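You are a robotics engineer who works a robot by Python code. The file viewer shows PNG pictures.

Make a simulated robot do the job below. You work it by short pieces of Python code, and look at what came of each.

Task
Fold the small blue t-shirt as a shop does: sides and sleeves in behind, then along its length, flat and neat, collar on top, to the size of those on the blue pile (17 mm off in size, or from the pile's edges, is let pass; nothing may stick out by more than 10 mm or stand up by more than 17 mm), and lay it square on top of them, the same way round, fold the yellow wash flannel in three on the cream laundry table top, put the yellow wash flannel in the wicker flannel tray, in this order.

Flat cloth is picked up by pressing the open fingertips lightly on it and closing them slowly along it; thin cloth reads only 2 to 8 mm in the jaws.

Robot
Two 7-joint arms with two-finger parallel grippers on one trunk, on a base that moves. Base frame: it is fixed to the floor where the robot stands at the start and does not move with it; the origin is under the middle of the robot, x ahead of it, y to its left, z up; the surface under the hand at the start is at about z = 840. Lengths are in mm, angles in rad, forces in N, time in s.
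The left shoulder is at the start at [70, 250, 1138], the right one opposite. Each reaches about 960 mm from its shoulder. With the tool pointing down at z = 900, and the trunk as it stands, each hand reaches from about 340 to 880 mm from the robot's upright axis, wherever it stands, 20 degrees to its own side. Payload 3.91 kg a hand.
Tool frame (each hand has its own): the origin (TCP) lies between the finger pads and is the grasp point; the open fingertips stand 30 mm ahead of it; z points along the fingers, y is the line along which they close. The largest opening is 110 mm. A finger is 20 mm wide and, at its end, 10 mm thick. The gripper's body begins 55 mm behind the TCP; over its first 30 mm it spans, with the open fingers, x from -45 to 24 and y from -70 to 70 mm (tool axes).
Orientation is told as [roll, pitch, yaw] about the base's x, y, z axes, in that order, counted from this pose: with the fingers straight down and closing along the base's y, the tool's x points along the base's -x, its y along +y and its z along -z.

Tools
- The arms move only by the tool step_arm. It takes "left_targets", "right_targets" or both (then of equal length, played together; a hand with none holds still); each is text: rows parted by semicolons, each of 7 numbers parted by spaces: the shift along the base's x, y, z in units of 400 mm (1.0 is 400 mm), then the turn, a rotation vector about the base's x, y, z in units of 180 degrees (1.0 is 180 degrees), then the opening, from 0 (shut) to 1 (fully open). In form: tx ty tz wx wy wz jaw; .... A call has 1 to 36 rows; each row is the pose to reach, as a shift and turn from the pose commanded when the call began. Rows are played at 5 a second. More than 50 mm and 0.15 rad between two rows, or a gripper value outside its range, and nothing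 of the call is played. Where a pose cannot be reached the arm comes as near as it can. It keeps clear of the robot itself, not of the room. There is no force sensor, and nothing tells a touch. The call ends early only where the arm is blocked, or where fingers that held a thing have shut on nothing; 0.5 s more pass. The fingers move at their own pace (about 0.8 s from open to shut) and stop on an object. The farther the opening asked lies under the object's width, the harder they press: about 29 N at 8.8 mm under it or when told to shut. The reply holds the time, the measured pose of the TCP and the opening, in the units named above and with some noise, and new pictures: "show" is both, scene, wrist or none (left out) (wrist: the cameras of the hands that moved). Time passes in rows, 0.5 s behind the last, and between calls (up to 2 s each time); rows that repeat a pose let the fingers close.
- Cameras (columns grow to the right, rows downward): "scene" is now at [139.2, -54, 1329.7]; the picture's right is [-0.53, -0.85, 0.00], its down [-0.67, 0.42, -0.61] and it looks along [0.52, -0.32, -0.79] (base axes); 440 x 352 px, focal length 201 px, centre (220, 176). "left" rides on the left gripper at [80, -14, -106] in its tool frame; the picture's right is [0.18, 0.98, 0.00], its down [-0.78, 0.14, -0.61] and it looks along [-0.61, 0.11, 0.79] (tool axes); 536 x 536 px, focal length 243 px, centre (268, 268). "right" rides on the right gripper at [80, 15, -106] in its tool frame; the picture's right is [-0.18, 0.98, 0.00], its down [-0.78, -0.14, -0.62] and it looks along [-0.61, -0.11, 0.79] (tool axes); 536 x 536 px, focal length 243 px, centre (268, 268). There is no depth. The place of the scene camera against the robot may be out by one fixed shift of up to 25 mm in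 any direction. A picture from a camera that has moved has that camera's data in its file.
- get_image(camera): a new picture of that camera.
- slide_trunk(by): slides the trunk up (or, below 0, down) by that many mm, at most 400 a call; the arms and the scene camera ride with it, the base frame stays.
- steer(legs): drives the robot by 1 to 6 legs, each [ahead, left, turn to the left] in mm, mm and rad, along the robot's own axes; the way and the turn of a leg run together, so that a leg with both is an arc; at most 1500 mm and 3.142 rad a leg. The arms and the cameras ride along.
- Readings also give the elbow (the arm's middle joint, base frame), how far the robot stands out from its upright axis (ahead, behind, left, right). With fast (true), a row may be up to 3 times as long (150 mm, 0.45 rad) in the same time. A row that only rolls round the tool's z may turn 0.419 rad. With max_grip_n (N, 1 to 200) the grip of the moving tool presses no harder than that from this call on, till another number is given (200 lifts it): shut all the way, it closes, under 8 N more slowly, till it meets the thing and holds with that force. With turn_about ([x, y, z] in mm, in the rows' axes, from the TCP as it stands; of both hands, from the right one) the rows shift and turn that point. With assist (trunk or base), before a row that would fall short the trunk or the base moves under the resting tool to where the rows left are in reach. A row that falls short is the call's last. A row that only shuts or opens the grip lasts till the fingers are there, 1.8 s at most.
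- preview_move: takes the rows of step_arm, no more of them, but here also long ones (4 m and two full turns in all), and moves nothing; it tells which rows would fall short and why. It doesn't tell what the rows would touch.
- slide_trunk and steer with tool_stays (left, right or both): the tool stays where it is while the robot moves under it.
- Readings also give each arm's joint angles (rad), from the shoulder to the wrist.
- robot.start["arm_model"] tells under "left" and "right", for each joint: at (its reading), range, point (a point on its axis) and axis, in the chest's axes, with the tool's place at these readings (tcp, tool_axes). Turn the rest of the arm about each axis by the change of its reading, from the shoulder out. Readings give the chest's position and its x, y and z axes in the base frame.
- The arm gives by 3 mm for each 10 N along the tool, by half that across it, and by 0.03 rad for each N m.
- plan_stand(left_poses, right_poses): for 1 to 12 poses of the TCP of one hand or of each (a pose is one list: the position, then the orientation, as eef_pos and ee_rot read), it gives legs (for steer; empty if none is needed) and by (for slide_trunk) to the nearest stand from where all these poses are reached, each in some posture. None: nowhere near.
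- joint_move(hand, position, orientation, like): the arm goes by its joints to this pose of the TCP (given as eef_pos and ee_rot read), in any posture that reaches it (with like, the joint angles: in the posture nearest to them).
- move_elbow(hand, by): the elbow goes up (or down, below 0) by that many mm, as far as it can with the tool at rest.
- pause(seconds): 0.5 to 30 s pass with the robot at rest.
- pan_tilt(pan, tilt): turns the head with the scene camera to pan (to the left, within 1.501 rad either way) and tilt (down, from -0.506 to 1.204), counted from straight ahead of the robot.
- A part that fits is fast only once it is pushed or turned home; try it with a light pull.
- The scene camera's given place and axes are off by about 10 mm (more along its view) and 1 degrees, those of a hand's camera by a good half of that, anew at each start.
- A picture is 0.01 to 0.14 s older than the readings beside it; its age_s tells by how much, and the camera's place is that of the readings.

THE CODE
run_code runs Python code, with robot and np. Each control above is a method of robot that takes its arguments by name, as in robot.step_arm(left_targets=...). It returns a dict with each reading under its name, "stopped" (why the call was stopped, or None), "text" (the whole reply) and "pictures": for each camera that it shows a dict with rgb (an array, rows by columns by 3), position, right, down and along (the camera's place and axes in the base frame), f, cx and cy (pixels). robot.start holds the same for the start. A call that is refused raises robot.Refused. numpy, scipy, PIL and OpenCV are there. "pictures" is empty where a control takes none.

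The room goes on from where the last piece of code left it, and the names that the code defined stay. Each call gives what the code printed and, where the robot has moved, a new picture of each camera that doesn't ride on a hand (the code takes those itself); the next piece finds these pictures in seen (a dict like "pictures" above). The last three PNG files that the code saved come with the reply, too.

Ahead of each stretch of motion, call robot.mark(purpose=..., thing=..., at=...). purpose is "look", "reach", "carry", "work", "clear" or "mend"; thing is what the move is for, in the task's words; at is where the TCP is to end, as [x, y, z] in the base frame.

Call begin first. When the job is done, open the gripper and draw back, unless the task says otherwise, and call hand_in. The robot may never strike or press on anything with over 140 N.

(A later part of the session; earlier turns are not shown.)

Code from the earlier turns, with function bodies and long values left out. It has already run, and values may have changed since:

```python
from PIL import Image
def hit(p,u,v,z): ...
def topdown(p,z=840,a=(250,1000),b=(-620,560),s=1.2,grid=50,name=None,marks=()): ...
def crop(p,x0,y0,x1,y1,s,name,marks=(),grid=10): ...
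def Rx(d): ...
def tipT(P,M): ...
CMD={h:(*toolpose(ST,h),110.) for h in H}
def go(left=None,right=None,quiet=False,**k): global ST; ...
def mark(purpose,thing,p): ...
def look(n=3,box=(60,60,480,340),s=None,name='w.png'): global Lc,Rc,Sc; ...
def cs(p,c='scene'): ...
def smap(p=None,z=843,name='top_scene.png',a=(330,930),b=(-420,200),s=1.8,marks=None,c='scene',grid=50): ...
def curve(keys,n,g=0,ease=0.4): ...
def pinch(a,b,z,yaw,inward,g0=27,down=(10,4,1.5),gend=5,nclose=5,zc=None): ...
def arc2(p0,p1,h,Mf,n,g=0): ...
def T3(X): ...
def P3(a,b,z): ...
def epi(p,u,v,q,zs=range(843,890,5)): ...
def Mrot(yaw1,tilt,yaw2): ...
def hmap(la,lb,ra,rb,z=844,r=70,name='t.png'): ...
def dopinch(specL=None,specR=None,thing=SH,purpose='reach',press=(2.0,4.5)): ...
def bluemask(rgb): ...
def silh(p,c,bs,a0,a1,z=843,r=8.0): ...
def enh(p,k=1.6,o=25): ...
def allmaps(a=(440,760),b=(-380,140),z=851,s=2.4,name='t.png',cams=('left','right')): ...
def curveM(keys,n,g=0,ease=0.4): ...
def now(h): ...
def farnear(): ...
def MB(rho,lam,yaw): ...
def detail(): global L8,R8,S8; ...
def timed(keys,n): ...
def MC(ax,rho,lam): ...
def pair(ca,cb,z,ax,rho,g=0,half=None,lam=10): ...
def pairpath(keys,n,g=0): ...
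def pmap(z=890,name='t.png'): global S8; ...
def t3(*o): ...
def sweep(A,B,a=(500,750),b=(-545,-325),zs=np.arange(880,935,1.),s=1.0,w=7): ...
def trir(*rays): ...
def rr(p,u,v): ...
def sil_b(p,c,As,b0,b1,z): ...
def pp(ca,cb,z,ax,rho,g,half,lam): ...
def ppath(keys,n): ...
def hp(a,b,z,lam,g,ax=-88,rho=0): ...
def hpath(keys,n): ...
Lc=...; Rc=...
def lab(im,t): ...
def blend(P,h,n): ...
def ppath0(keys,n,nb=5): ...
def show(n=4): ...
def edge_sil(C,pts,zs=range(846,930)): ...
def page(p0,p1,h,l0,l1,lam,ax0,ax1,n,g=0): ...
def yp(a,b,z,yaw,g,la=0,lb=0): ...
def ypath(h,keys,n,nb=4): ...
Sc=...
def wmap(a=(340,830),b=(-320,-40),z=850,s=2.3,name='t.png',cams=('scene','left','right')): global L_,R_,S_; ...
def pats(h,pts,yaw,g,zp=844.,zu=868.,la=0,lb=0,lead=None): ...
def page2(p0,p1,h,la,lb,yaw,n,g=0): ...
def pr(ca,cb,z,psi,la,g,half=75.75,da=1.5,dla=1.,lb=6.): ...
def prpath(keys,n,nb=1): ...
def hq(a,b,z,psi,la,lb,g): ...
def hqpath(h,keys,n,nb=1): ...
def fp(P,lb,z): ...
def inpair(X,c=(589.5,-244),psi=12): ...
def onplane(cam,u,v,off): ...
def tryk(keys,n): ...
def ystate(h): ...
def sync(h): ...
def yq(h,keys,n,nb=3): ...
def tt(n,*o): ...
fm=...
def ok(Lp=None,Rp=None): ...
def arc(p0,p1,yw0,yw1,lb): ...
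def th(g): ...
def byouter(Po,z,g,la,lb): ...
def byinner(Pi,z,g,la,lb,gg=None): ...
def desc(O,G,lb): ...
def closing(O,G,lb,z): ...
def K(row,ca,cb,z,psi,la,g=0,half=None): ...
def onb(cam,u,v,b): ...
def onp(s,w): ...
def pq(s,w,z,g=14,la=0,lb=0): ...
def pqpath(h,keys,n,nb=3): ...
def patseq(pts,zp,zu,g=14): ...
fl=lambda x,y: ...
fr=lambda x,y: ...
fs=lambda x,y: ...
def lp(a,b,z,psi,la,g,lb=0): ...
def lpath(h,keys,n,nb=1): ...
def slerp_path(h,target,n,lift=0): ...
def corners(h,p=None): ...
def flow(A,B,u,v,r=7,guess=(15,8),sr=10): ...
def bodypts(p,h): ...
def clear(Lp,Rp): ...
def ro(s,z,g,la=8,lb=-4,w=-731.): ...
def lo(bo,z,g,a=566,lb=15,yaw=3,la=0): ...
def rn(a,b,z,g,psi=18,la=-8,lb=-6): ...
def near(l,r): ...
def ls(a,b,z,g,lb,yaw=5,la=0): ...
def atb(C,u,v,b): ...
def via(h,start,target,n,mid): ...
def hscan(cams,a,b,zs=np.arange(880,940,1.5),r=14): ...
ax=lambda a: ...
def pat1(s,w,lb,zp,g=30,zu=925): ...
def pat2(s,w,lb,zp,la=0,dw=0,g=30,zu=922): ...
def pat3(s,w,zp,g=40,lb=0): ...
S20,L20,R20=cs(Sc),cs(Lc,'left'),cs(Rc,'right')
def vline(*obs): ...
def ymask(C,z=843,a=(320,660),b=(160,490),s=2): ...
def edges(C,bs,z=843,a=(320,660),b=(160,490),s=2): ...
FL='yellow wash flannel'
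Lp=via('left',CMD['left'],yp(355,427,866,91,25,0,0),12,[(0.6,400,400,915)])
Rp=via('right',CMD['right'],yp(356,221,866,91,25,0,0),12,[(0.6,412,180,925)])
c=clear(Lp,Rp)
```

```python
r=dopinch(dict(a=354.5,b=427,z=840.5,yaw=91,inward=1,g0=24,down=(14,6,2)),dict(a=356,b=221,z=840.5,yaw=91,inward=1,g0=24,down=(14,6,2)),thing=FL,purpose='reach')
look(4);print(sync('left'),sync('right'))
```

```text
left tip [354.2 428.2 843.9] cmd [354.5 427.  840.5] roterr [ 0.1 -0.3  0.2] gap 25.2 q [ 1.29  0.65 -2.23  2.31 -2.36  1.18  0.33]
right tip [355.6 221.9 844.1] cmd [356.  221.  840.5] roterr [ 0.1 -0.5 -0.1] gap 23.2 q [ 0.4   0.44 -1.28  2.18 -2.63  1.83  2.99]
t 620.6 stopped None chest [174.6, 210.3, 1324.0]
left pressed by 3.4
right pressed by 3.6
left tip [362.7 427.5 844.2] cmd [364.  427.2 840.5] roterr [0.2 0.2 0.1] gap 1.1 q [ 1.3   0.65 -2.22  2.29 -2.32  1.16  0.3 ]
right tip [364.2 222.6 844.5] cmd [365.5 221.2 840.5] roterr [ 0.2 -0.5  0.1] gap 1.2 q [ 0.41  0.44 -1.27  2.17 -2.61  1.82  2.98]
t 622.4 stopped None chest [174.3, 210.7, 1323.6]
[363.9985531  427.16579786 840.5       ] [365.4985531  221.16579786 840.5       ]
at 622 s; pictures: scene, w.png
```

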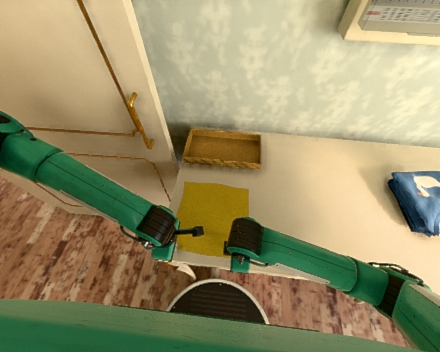

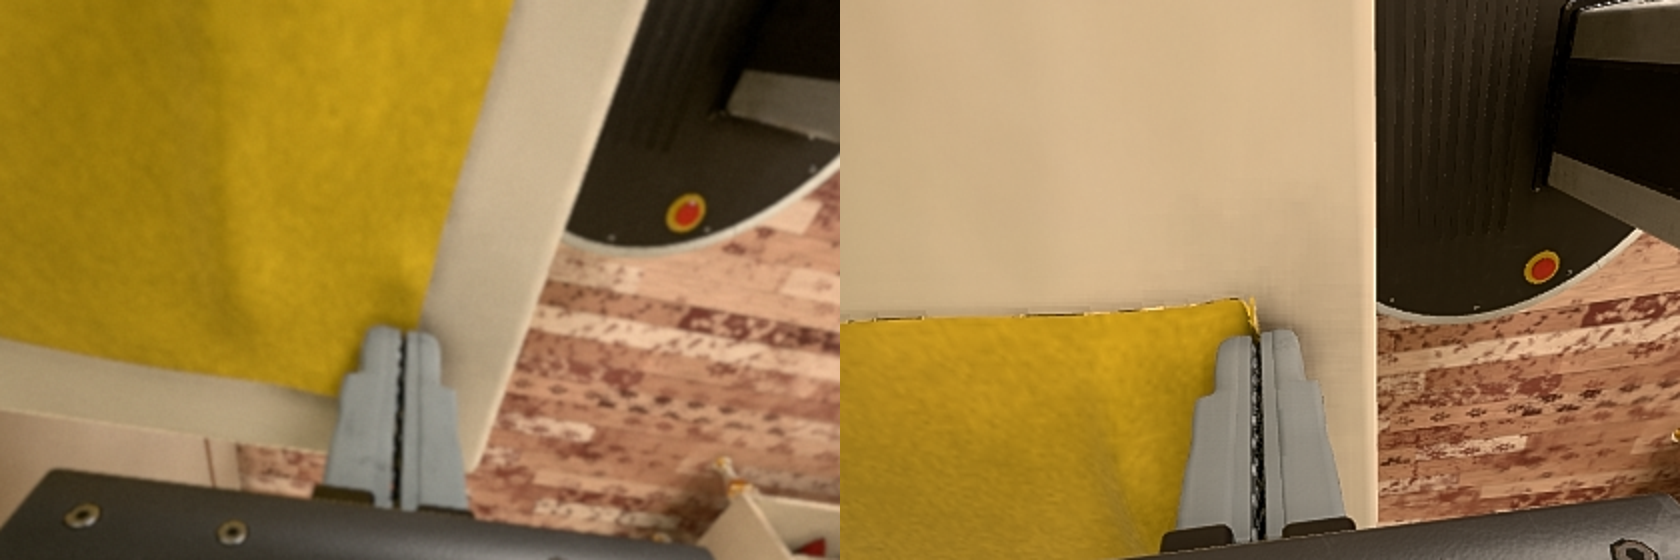

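```python
la_prof=([0,0.3,0.6,1],[0,3,18,38])
AL=page2((364,427.2,843),(510,426,850),54,la_prof,0,91,14);AR=page2((365.5,221.2,843),(511,220,850),54,la_prof,0,91,14)
for p in AL: print(tipT(p[0],p[1]).round(),end=' ')
print(ok(AL[1:],AR[1:]))
mark('work',FL,AL[-1]);go(AL[1:8],AR[1:8]);show(4)
Image.fromarray(crop(Sc,150,150,290,280,7,None)).save('a.png')
```

```text
[364. 427. 843.] [365. 427. 851.] [368. 427. 861.] [374. 427. 872.] [385. 427. 883.] [399. 427. 892.] [417. 427. 898.] [437. 427. 900.] [457. 426. 899.] [475. 426. 894.] [489. 426. 886.] [500. 426. 877.] [506. 426. 867.] [509. 426. 858.] [510. 426. 850.] left 14 [22.141  0.076]
right 14 [22.074  0.076]
every row is in reach
True
left tip [438.1 427.8 900.6] cmd [437.  426.6 900.5] roterr [ 0.2  0.  -0. ] gap 0.9 q [ 1.49  0.66 -2.11  2.1  -1.71  1.13 -0.13]
right tip [438.4 222.  900.4] cmd [438.3 220.6 900.5] roterr [ 0.2 -0.3 -0.1] gap 1.2 q [ 0.57  0.38 -1.07  2.   -2.2   1.95  2.88]
t 625.0 stopped None chest [175.9, 210.0, 1325.0]
at 625 s; pictures: scene, w.png, a.png
```

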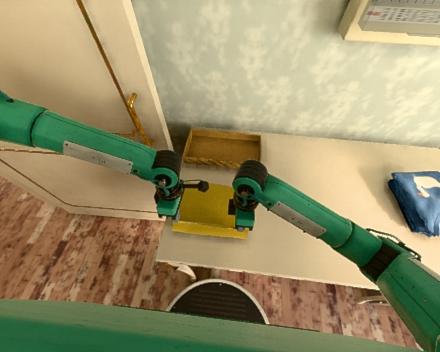

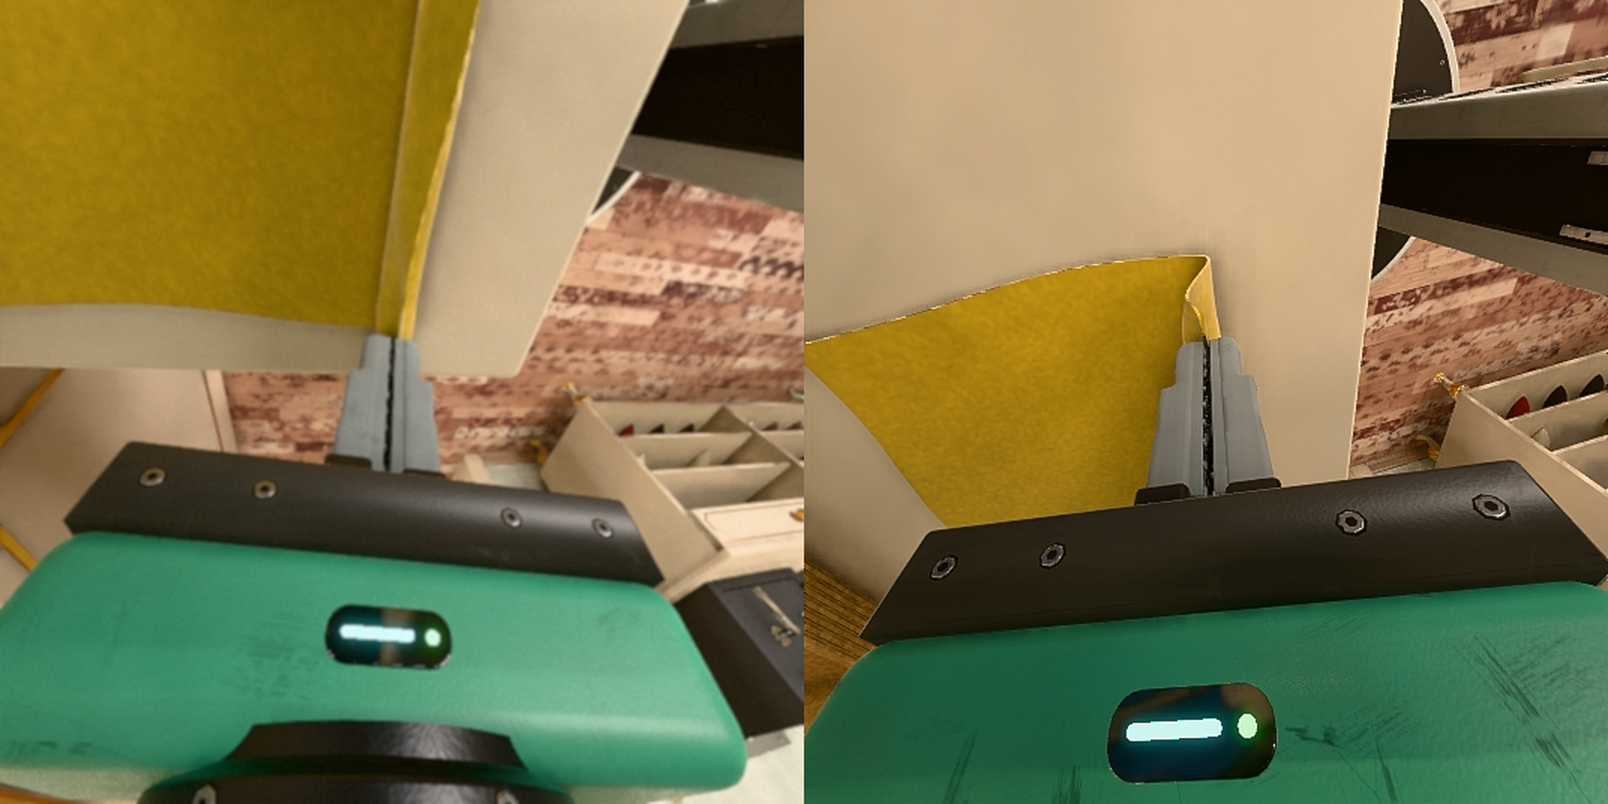

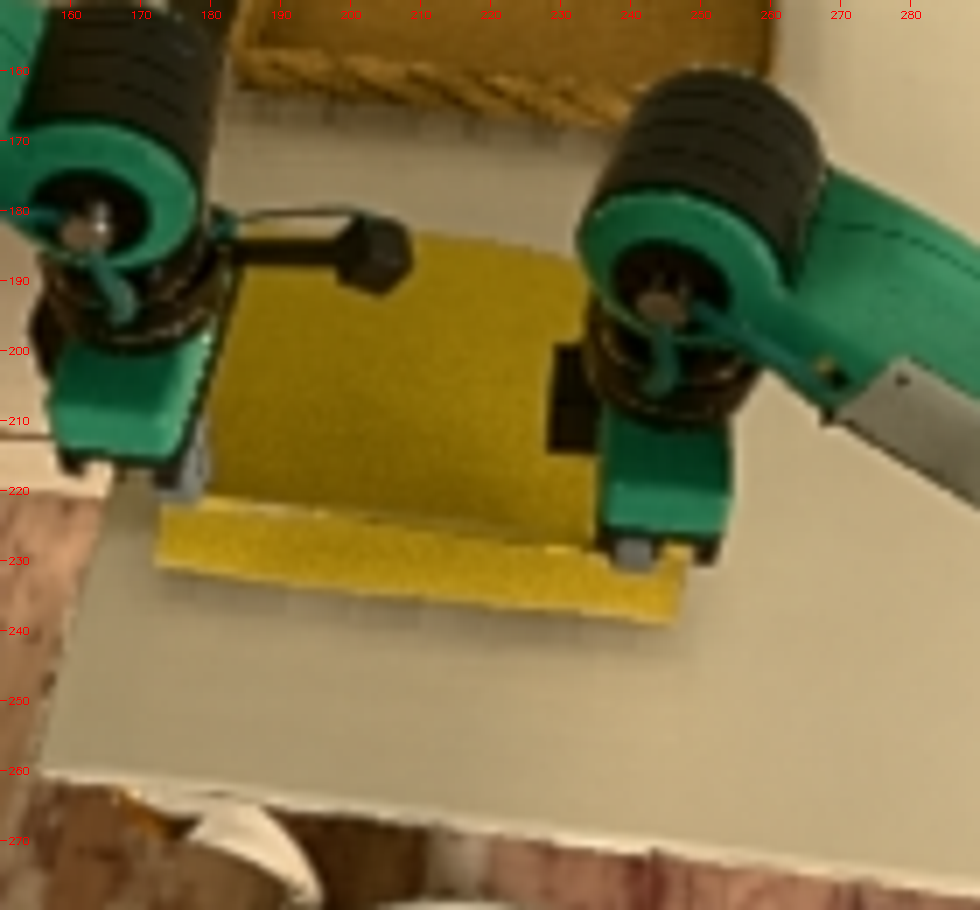

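```python
AL=page2((360,427.2,843),(514,426,850),54,la_prof,0,91,14);AR=page2((361.5,221.2,843),(515,220,850),54,la_prof,0,91,14)
if ok(AL[8:14],AR[8:14]):
    go(AL[8:14],AR[8:14]);show(5);L22,R22,S22=cs(Lc,'left'),cs(Rc,'right'),cs(Sc)
    Image.fromarray(np.hstack([topdown(C,z=846,a=(400,660),b=(170,480),s=1.9,grid=20) for C in (S22,L22,R22)])).save('t.png')
```

```text
left 6 [23.163  0.076]
right 6 [23.096  0.076]
every row is in reach
left tip [514.3 426.5 857.5] cmd [513.1 426.  857.8] roterr [0.3 0.1 0.1] gap 0.9 q [ 1.35  0.49 -2.03  1.51 -1.2   1.36 -0.66]
right tip [514.  221.3 858. ] cmd [514.1 220.  857.8] roterr [ 0.3 -0.4 -0.2] gap 1.2 q [ 0.86  0.34 -1.28  1.44 -1.69  1.79  2.65]
t 626.8 stopped None chest [177.2, 209.3, 1324.8]
at 627 s; pictures: scene, w.png, t.png
```

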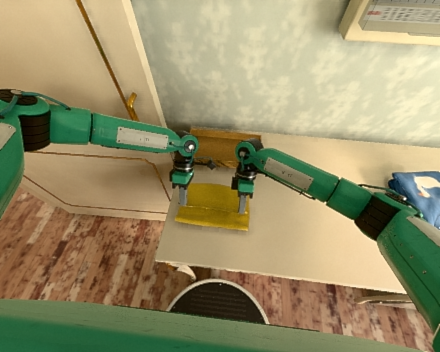

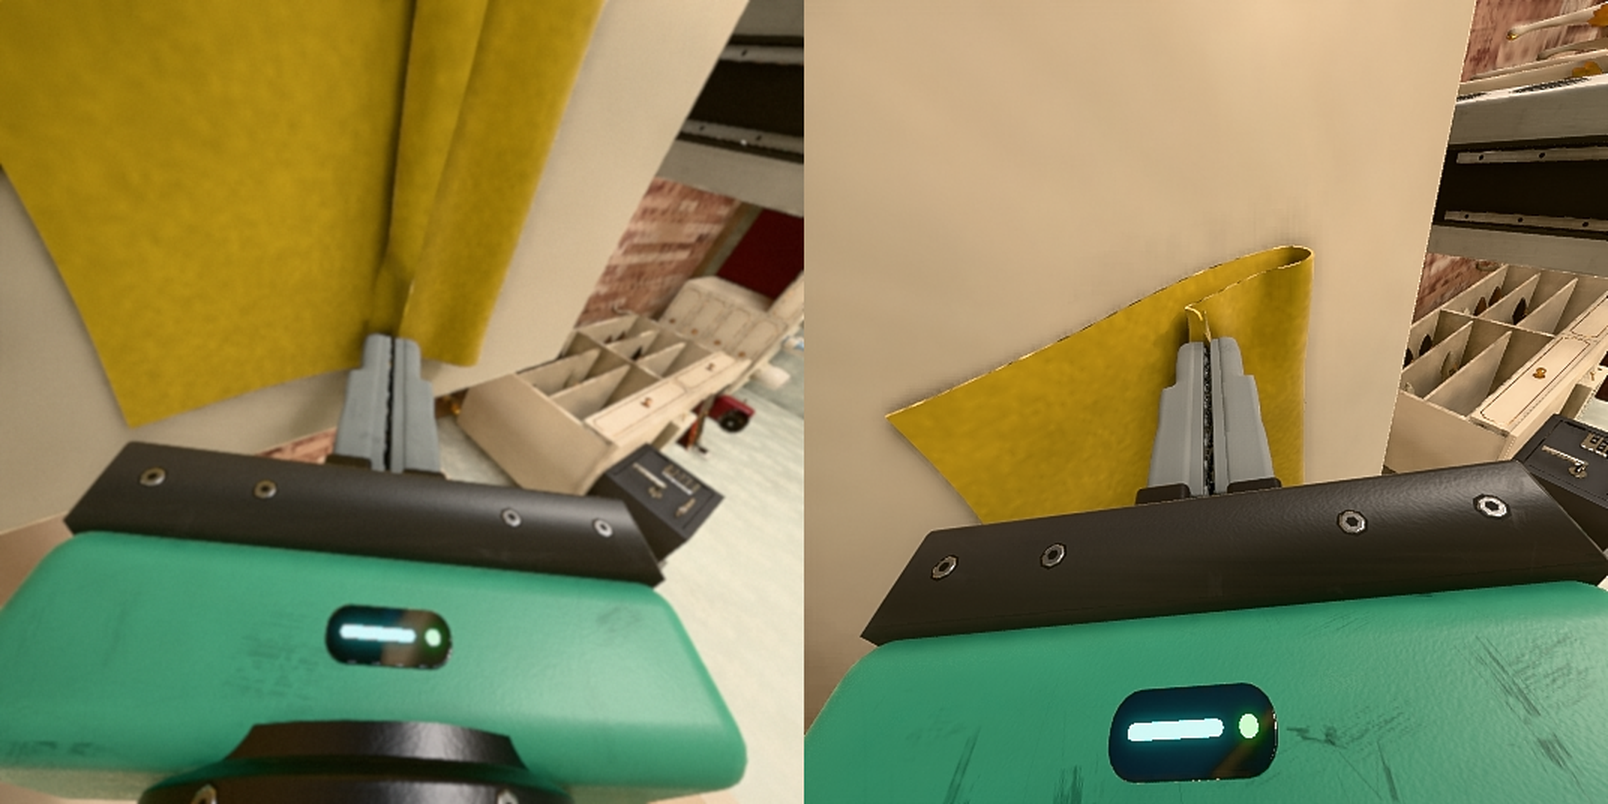

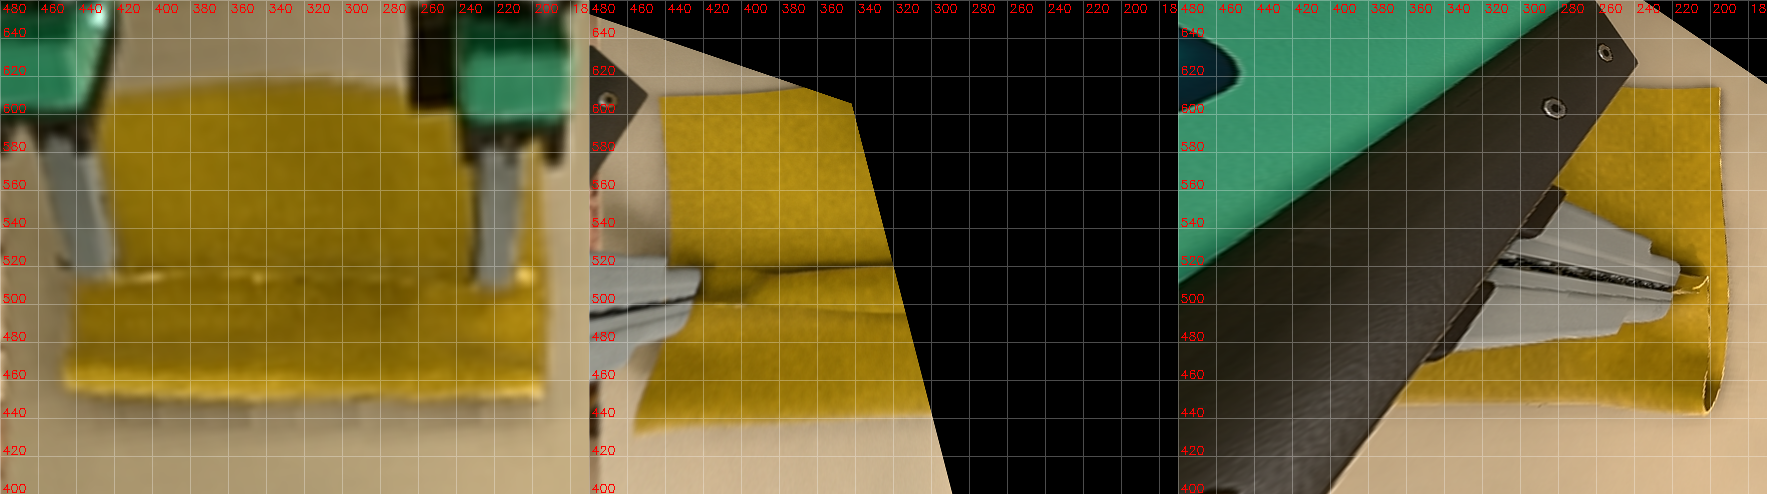

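```python
Image.fromarray(crop(Rc,230,150,360,260,9,None)).save('b.png');Image.fromarray(crop(Lc,220,0,400,260,5,None)).save('a.png')
Image.fromarray(crop(Sc,165,175,260,240,12,None)).save('t.png')
```

```text
at 627 s; pictures: b.png, a.png, t.png
```

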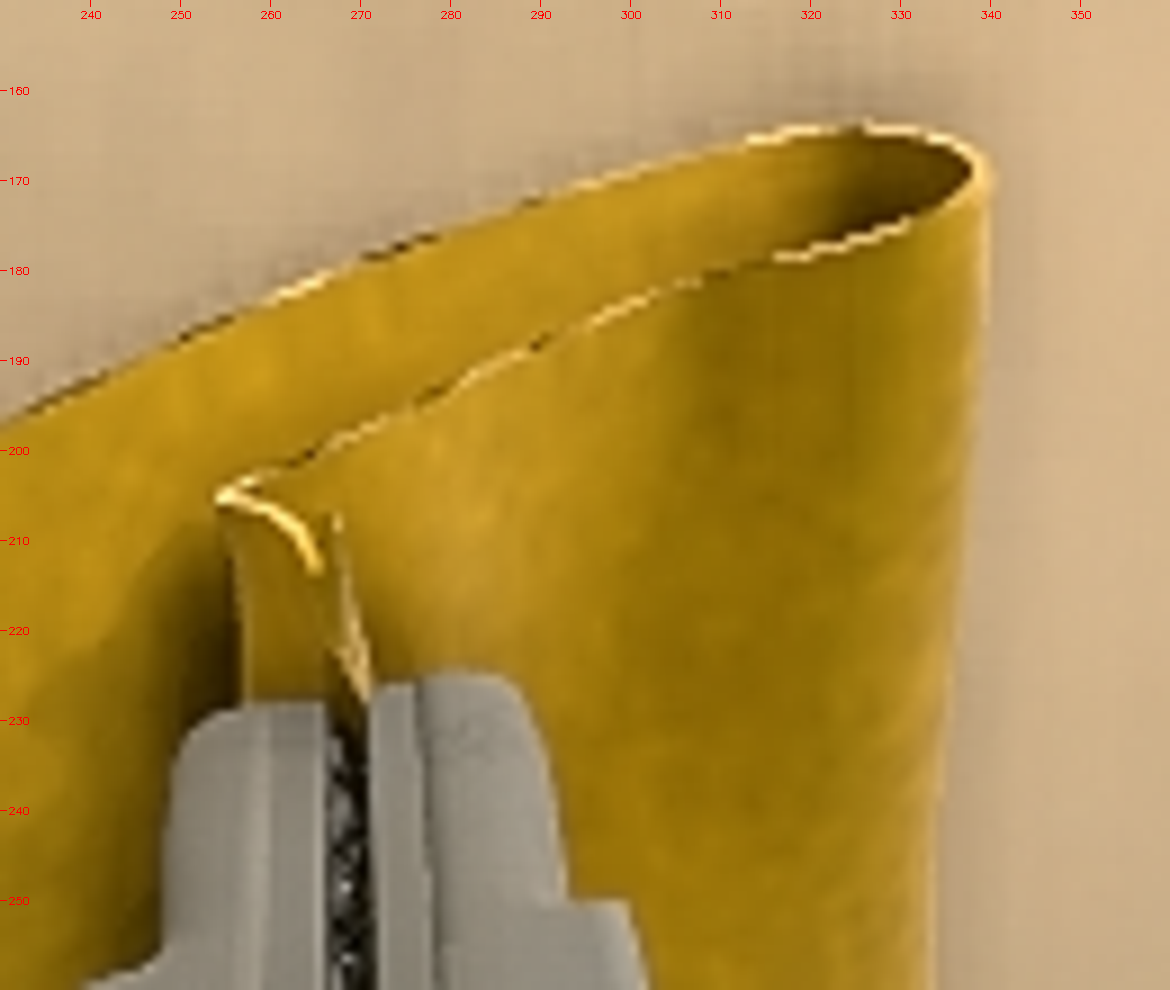

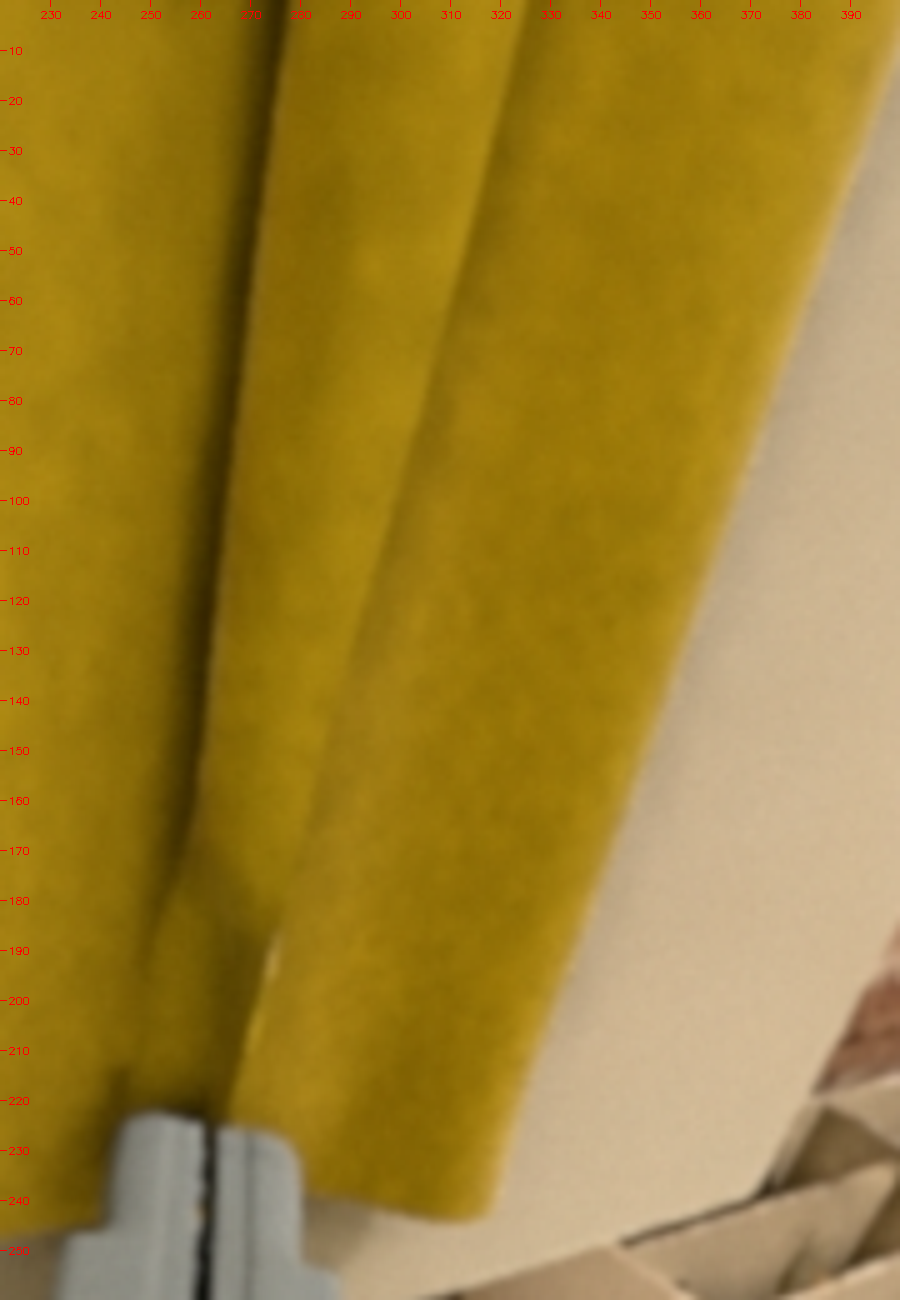

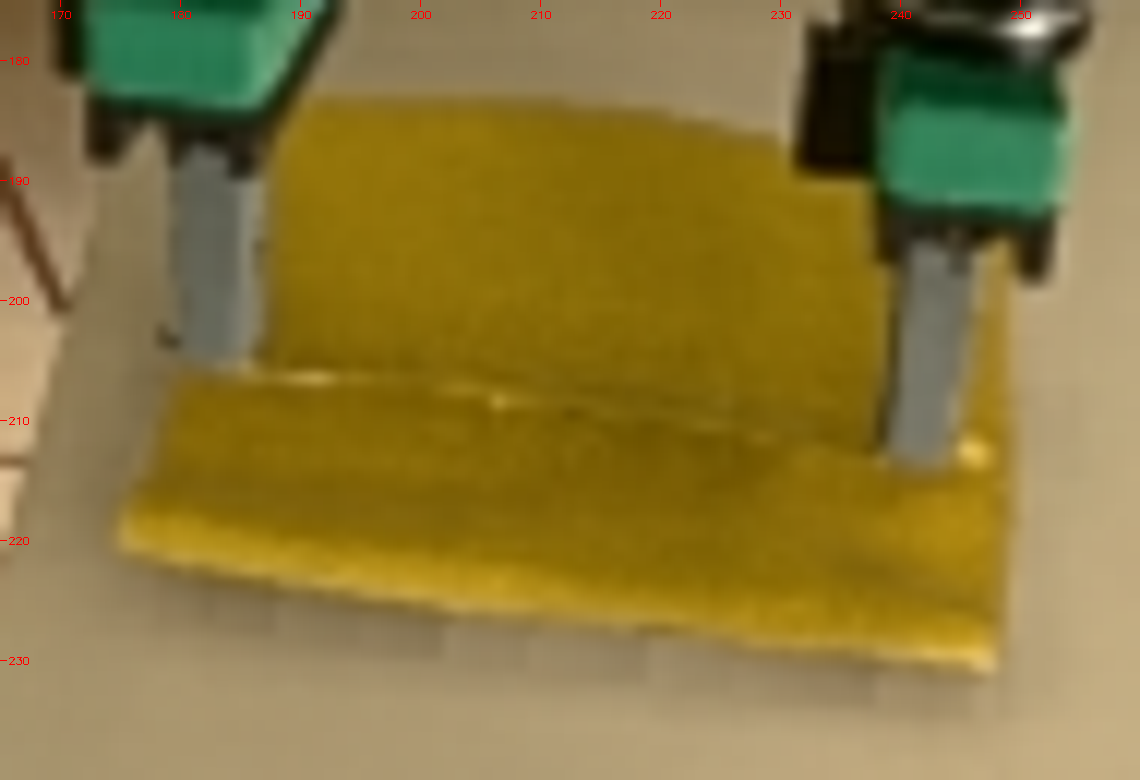

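```python
for n,C,uv,z in [('Rloop',R22,(340,169),849),('Rfar',R22,(56,278),843),('Rcrease',R22,(254,205),848),('Lloop',L22,(318,240),850),('Lloopmid',L22,(398,5),850),('Lfar',L22,(85,285),843),('Lcrease',L22,(276,2),848),('Lcrease2',L22,(260,150),848),('Ledge',L22,(325,2),856),('Ledge2',L22,(285,160),858)]:
    print(n,T3(hit(C,*uv,z)).round(1))
print(edges(S22,[215,260,300,340,380,420],z=848,a=(400,660)))
```

```text
Rloop [445.3 201.  849. ]
Rfar [614.6 196.7 843. ]
Rcrease [516.  200.2 848. ]
Lloop [439.1 448.7 850. ]
Lloopmid [450.  303.6 850. ]
Lfar [609.9 445.3 843. ]
Lcrease [522.4 321.1 848. ]
Lcrease2 [518.  375.2 848. ]
Ledge [504.7 316.6 856. ]
Ledge2 [507.8 376.9 858. ]
[(215, np.float64(449.0), np.float64(508.0)), (260, np.float64(448.0), np.float64(600.5)), (300, np.float64(449.5), np.float64(616.0)), (340, np.float64(447.5), np.float64(618.0)), (380, np.float64(447.5), np.float64(615.0)), (420, np.float64(448.5), np.float64(609.5))]
at 627 s; pictures: none, as the robot has not moved
```

```python
ks=[(510,864,33,0),(502,869,32,0),(492,868,32,0),(488,861,34,0),(490,854,36,0),(492,851,38,0)]
Lp=[yp(a_,426,z_,91,g_,la_,0) for a_,z_,la_,g_ in ks];Rp=[yp(a_+1,220,z_,91,g_,la_,0) for a_,z_,la_,g_ in ks]
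if ok(Lp,Rp):
    mark('work',FL,Lp[-1]);go(Lp,Rp);look(5);L22,R22,S22=cs(Lc,'left'),cs(Rc,'right'),cs(Sc)
    Image.fromarray(np.hstack([topdown(C,z=848,a=(400,660),b=(170,480),s=1.9,grid=20) for C in (S22,L22,R22)])).save('t.png')
    Image.fromarray(crop(Rc,230,150,360,260,9,None)).save('b.png')
```

```text
left 6 [10.05   0.045]
right 6 [10.05   0.045]
every row is in reach
left tip [492.6 426.6 853.8] cmd [492. 426. 851.] roterr [ 0.4  0.2 -0.1] gap 0.8 q [ 1.33  0.5  -2.03  1.53 -1.19  1.37 -0.66]
right tip [492.9 221.3 854. ] cmd [493. 220. 851.] roterr [ 0.2 -0.1 -0.3] gap 1.1 q [ 0.86  0.35 -1.32  1.46 -1.64  1.78  2.67]
t 628.5 stopped None chest [175.1, 210.1, 1324.6]
at 628 s; pictures: scene, w.png, t.png, b.png
```

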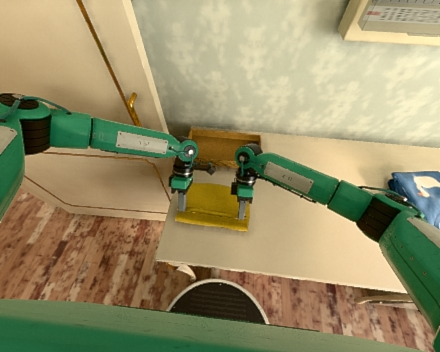

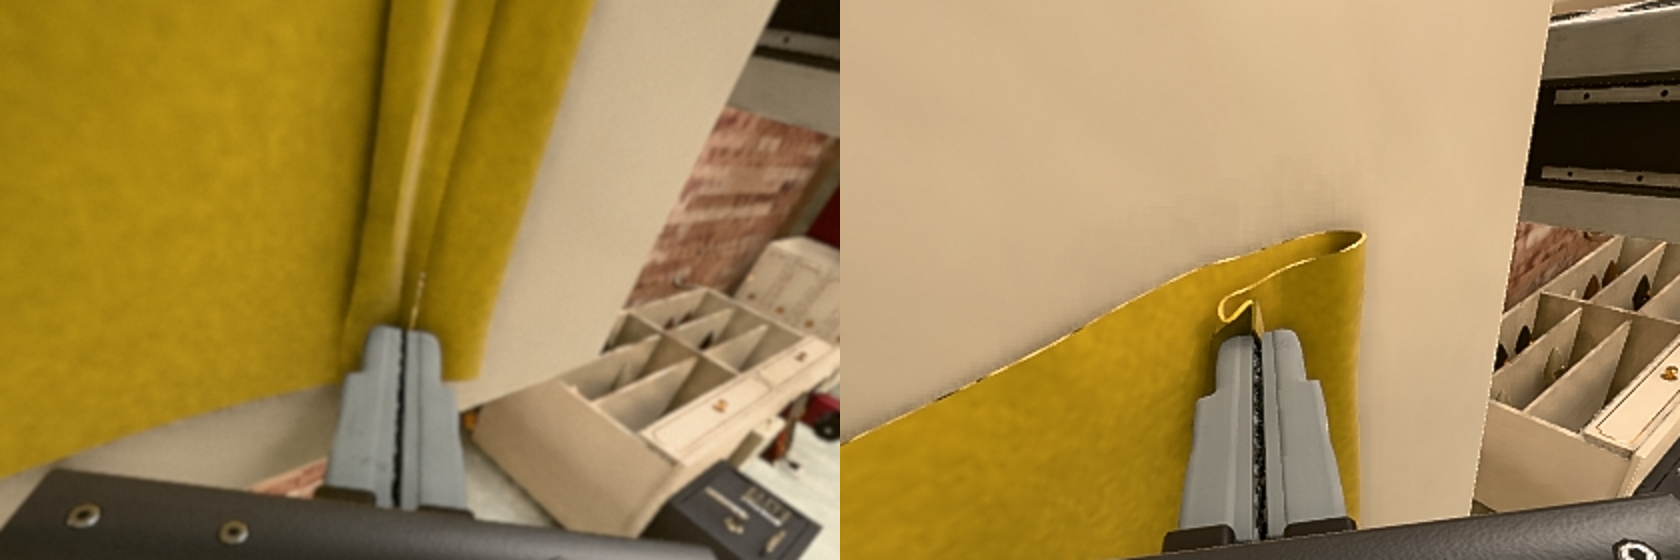

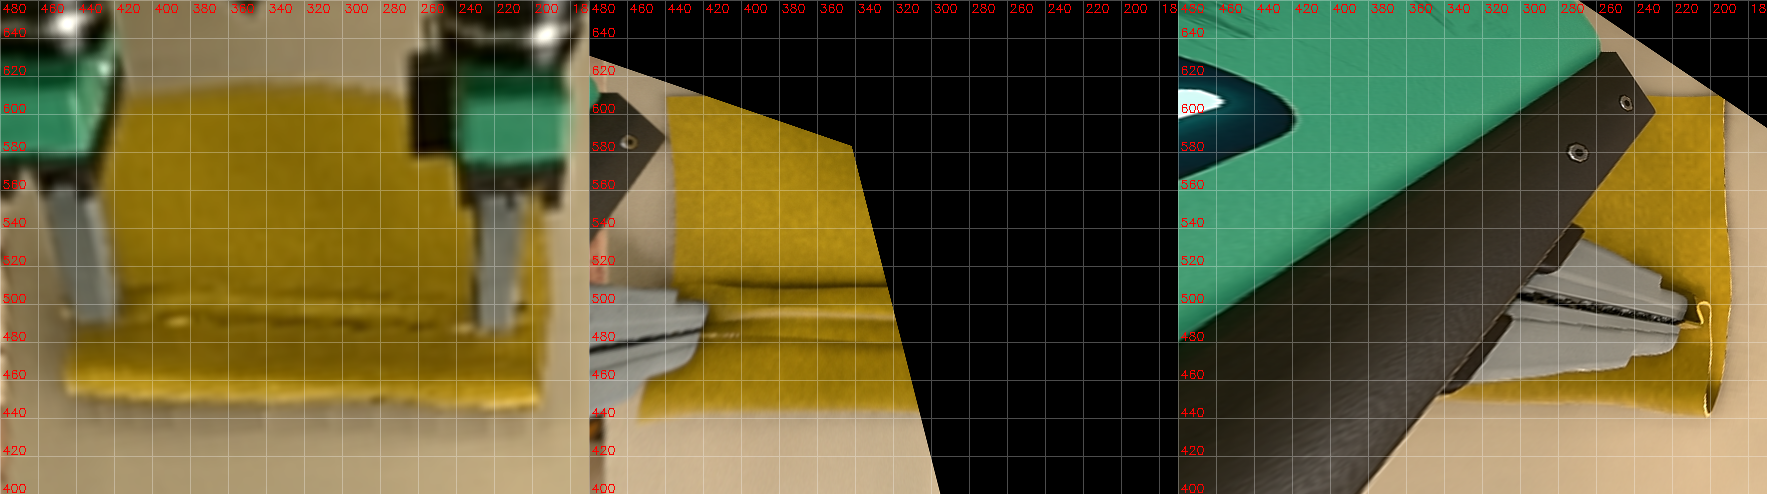

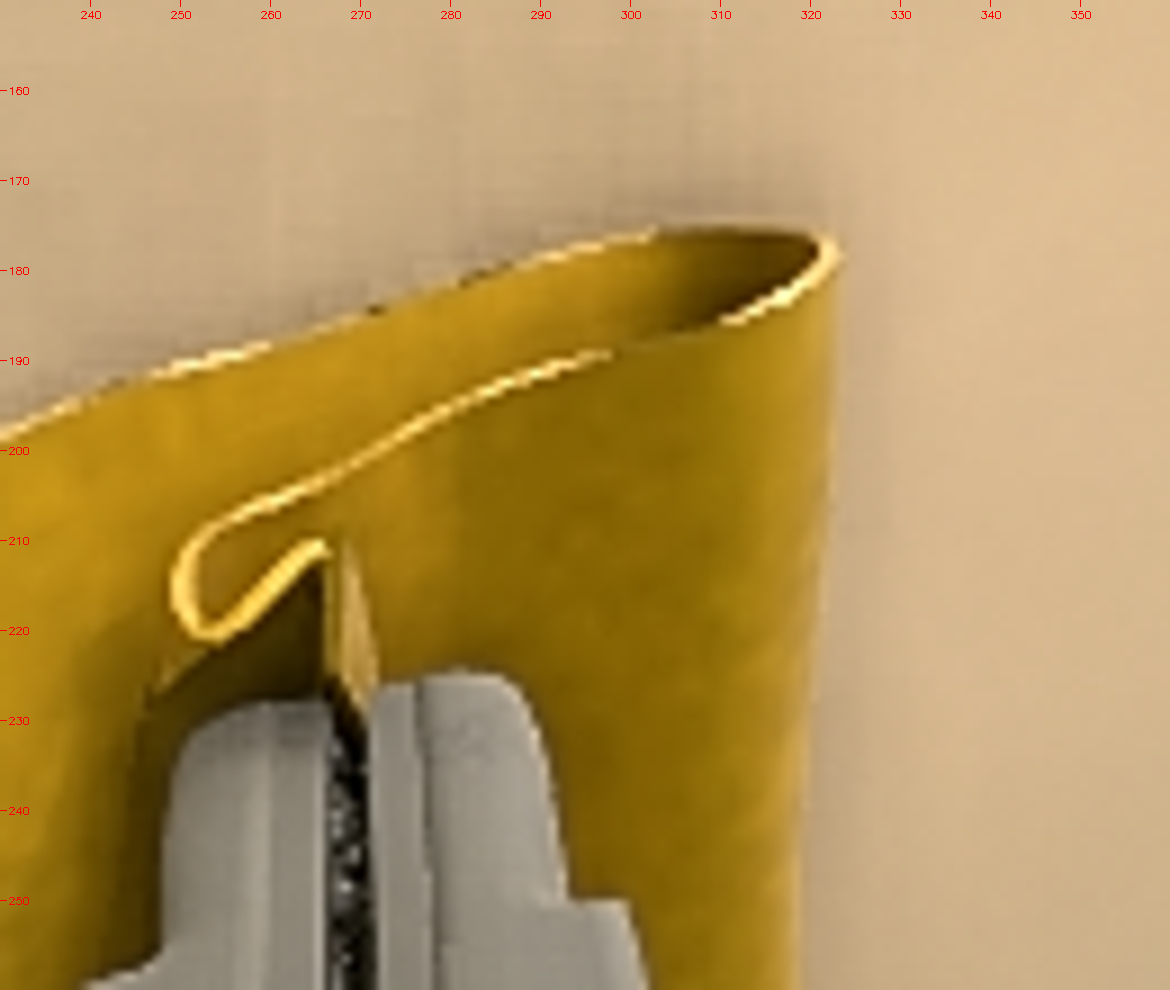

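```python
ks=[(497,860,36),(499,874,31),(491,890,24),(473,902,17),(451,907,10),(431,903,4),(419,895,0),(414,889,0)]
Lp=[yp(a_,426.5,z_,91,0,la_,0) for a_,z_,la_ in ks];Rp=[yp(a_+1,220.5,z_,91,0,la_,0) for a_,z_,la_ in ks]
if ok(Lp,Rp):
    mark('mend',FL,Lp[-1]);go(Lp,Rp);look(5);L22,R22,S22=cs(Lc,'left'),cs(Rc,'right'),cs(Sc)
    Image.fromarray(np.hstack([topdown(C,z=845,a=(380,660),b=(170,480),s=1.9,grid=20) for C in (S22,L22,R22)])).save('t.png')
    Image.fromarray(crop(Rc,210,150,340,260,9,None)).save('b.png')
```

```text
left 8 [26.224  0.122]
right 8 [26.224  0.122]
every row is in reach
left tip [415.4 427.5 888.9] cmd [414.  426.5 889. ] roterr [0.3 0.  0.4] gap 0.9 q [ 1.47  0.66 -2.19  2.26 -2.12  1.13  0.2 ]
right tip [414.5 221.4 889.6] cmd [415.  220.5 889. ] roterr [-0.1 -0.1 -0. ] gap 1.2 q [ 0.6   0.44 -1.25  2.16 -2.41  1.85  3.01]
t 631.0 stopped None chest [175.6, 209.9, 1324.6]
at 631 s; pictures: scene, w.png, t.png, b.png
```

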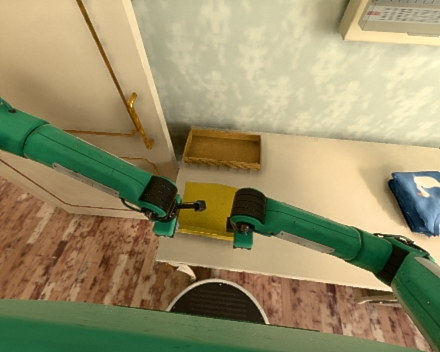

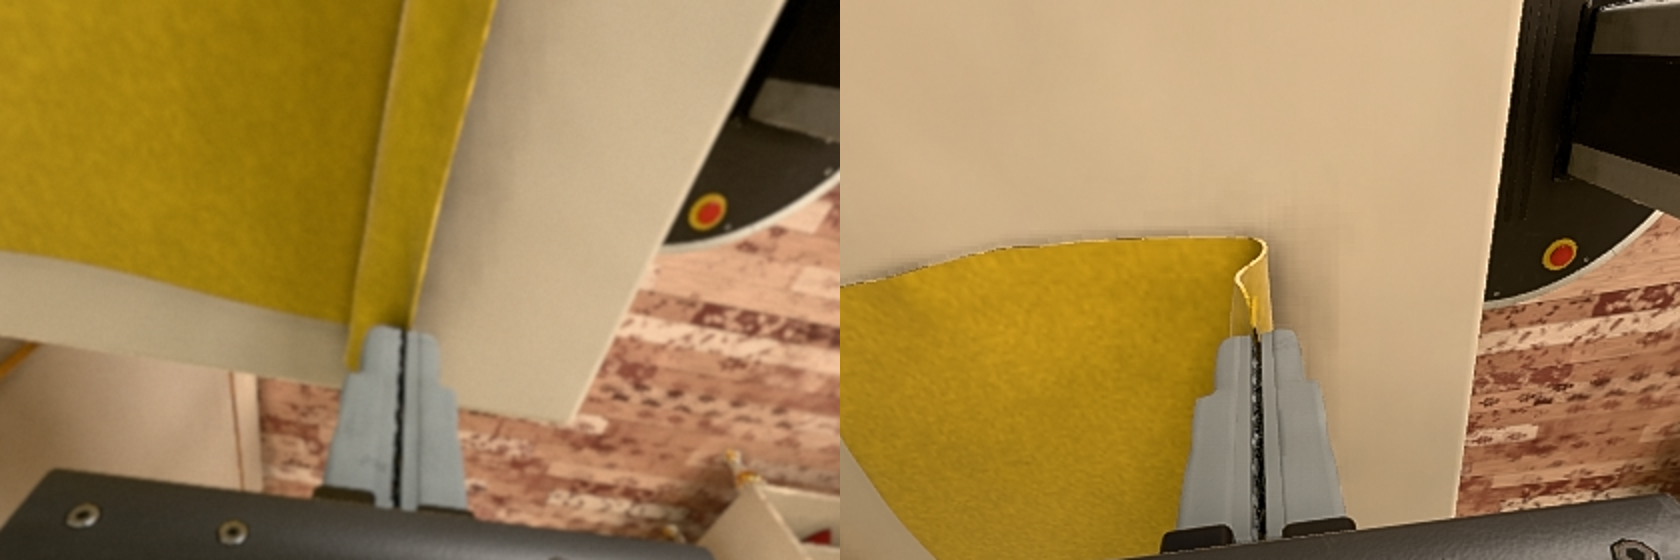

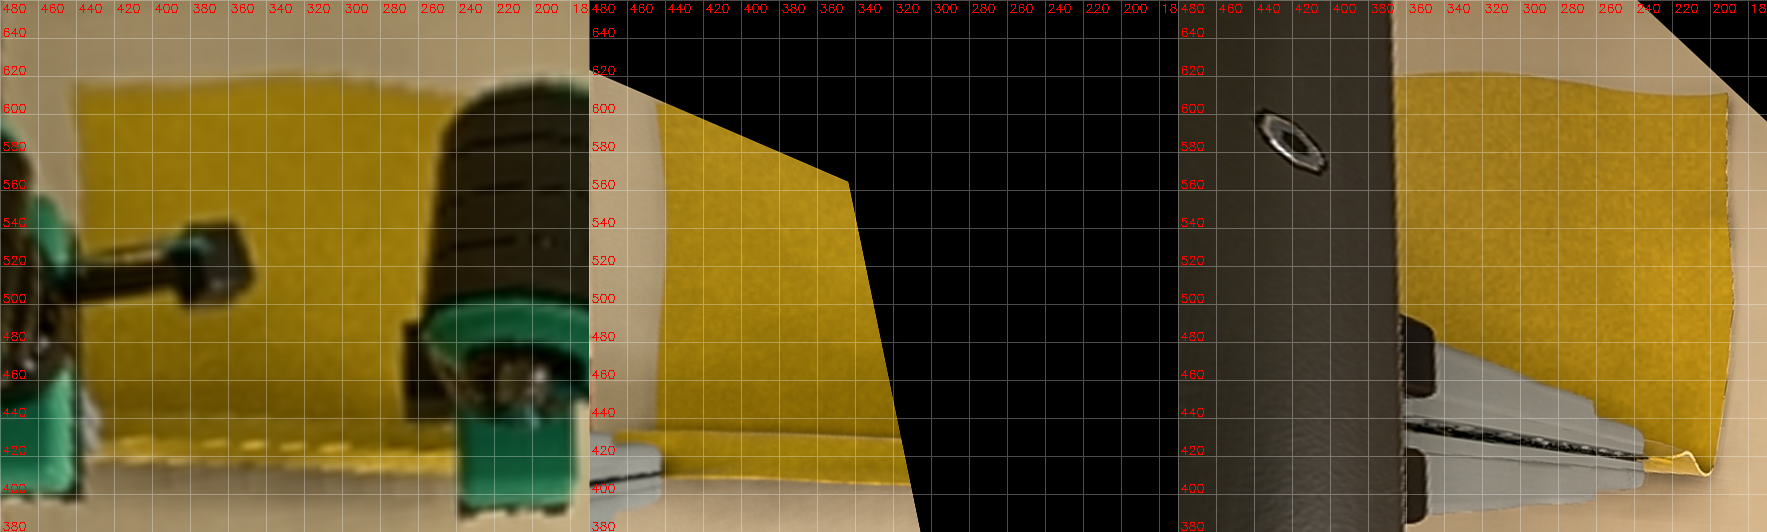

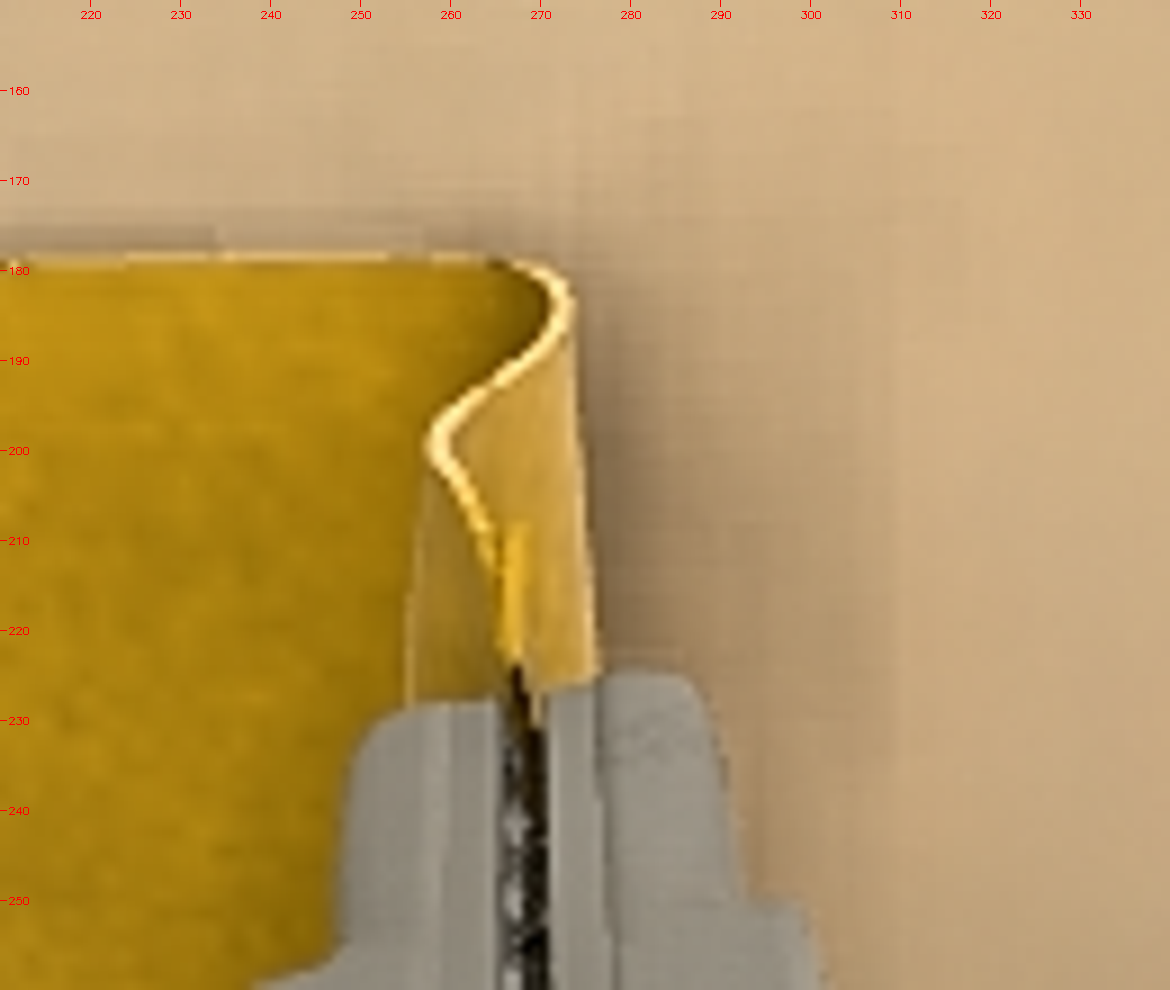

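```python
ks=[(420,892,1),(433,895,4),(450,894,9),(467,889,14),(481,880,19),(490,871,23),(494,865,25)]
Lp=[yp(a_,426,z_,91,0,la_,0) for a_,z_,la_ in ks];Rp=[yp(a_+1,220,z_,91,0,la_,0) for a_,z_,la_ in ks]
if ok(Lp,Rp):
    mark('work',FL,Lp[-1]);go(Lp,Rp);look(5);L22,R22,S22=cs(Lc,'left'),cs(Rc,'right'),cs(Sc)
    Image.fromarray(np.hstack([topdown(C,z=848,a=(400,660),b=(170,480),s=1.9,grid=20) for C in (S22,L22,R22)])).save('t.png')
    Image.fromarray(crop(Rc,230,150,360,260,9,None)).save('b.png')
```

```text
left 7 [20.329  0.087]
right 7 [20.329  0.087]
every row is in reach
left tip [495.7 427.1 865.6] cmd [494. 426. 865.] roterr [0.1 0.3 0.1] gap 0.9 q [ 1.44  0.55 -2.1   1.74 -1.36  1.19 -0.49]
right tip [494.5 221.3 866.4] cmd [495. 220. 865.] roterr [ 0.4 -0.5 -0.3] gap 1.2 q [ 0.75  0.38 -1.18  1.67 -1.92  1.82  2.75]
t 632.9 stopped None chest [176.4, 209.5, 1324.3]
at 633 s; pictures: scene, w.png, t.png, b.png
```

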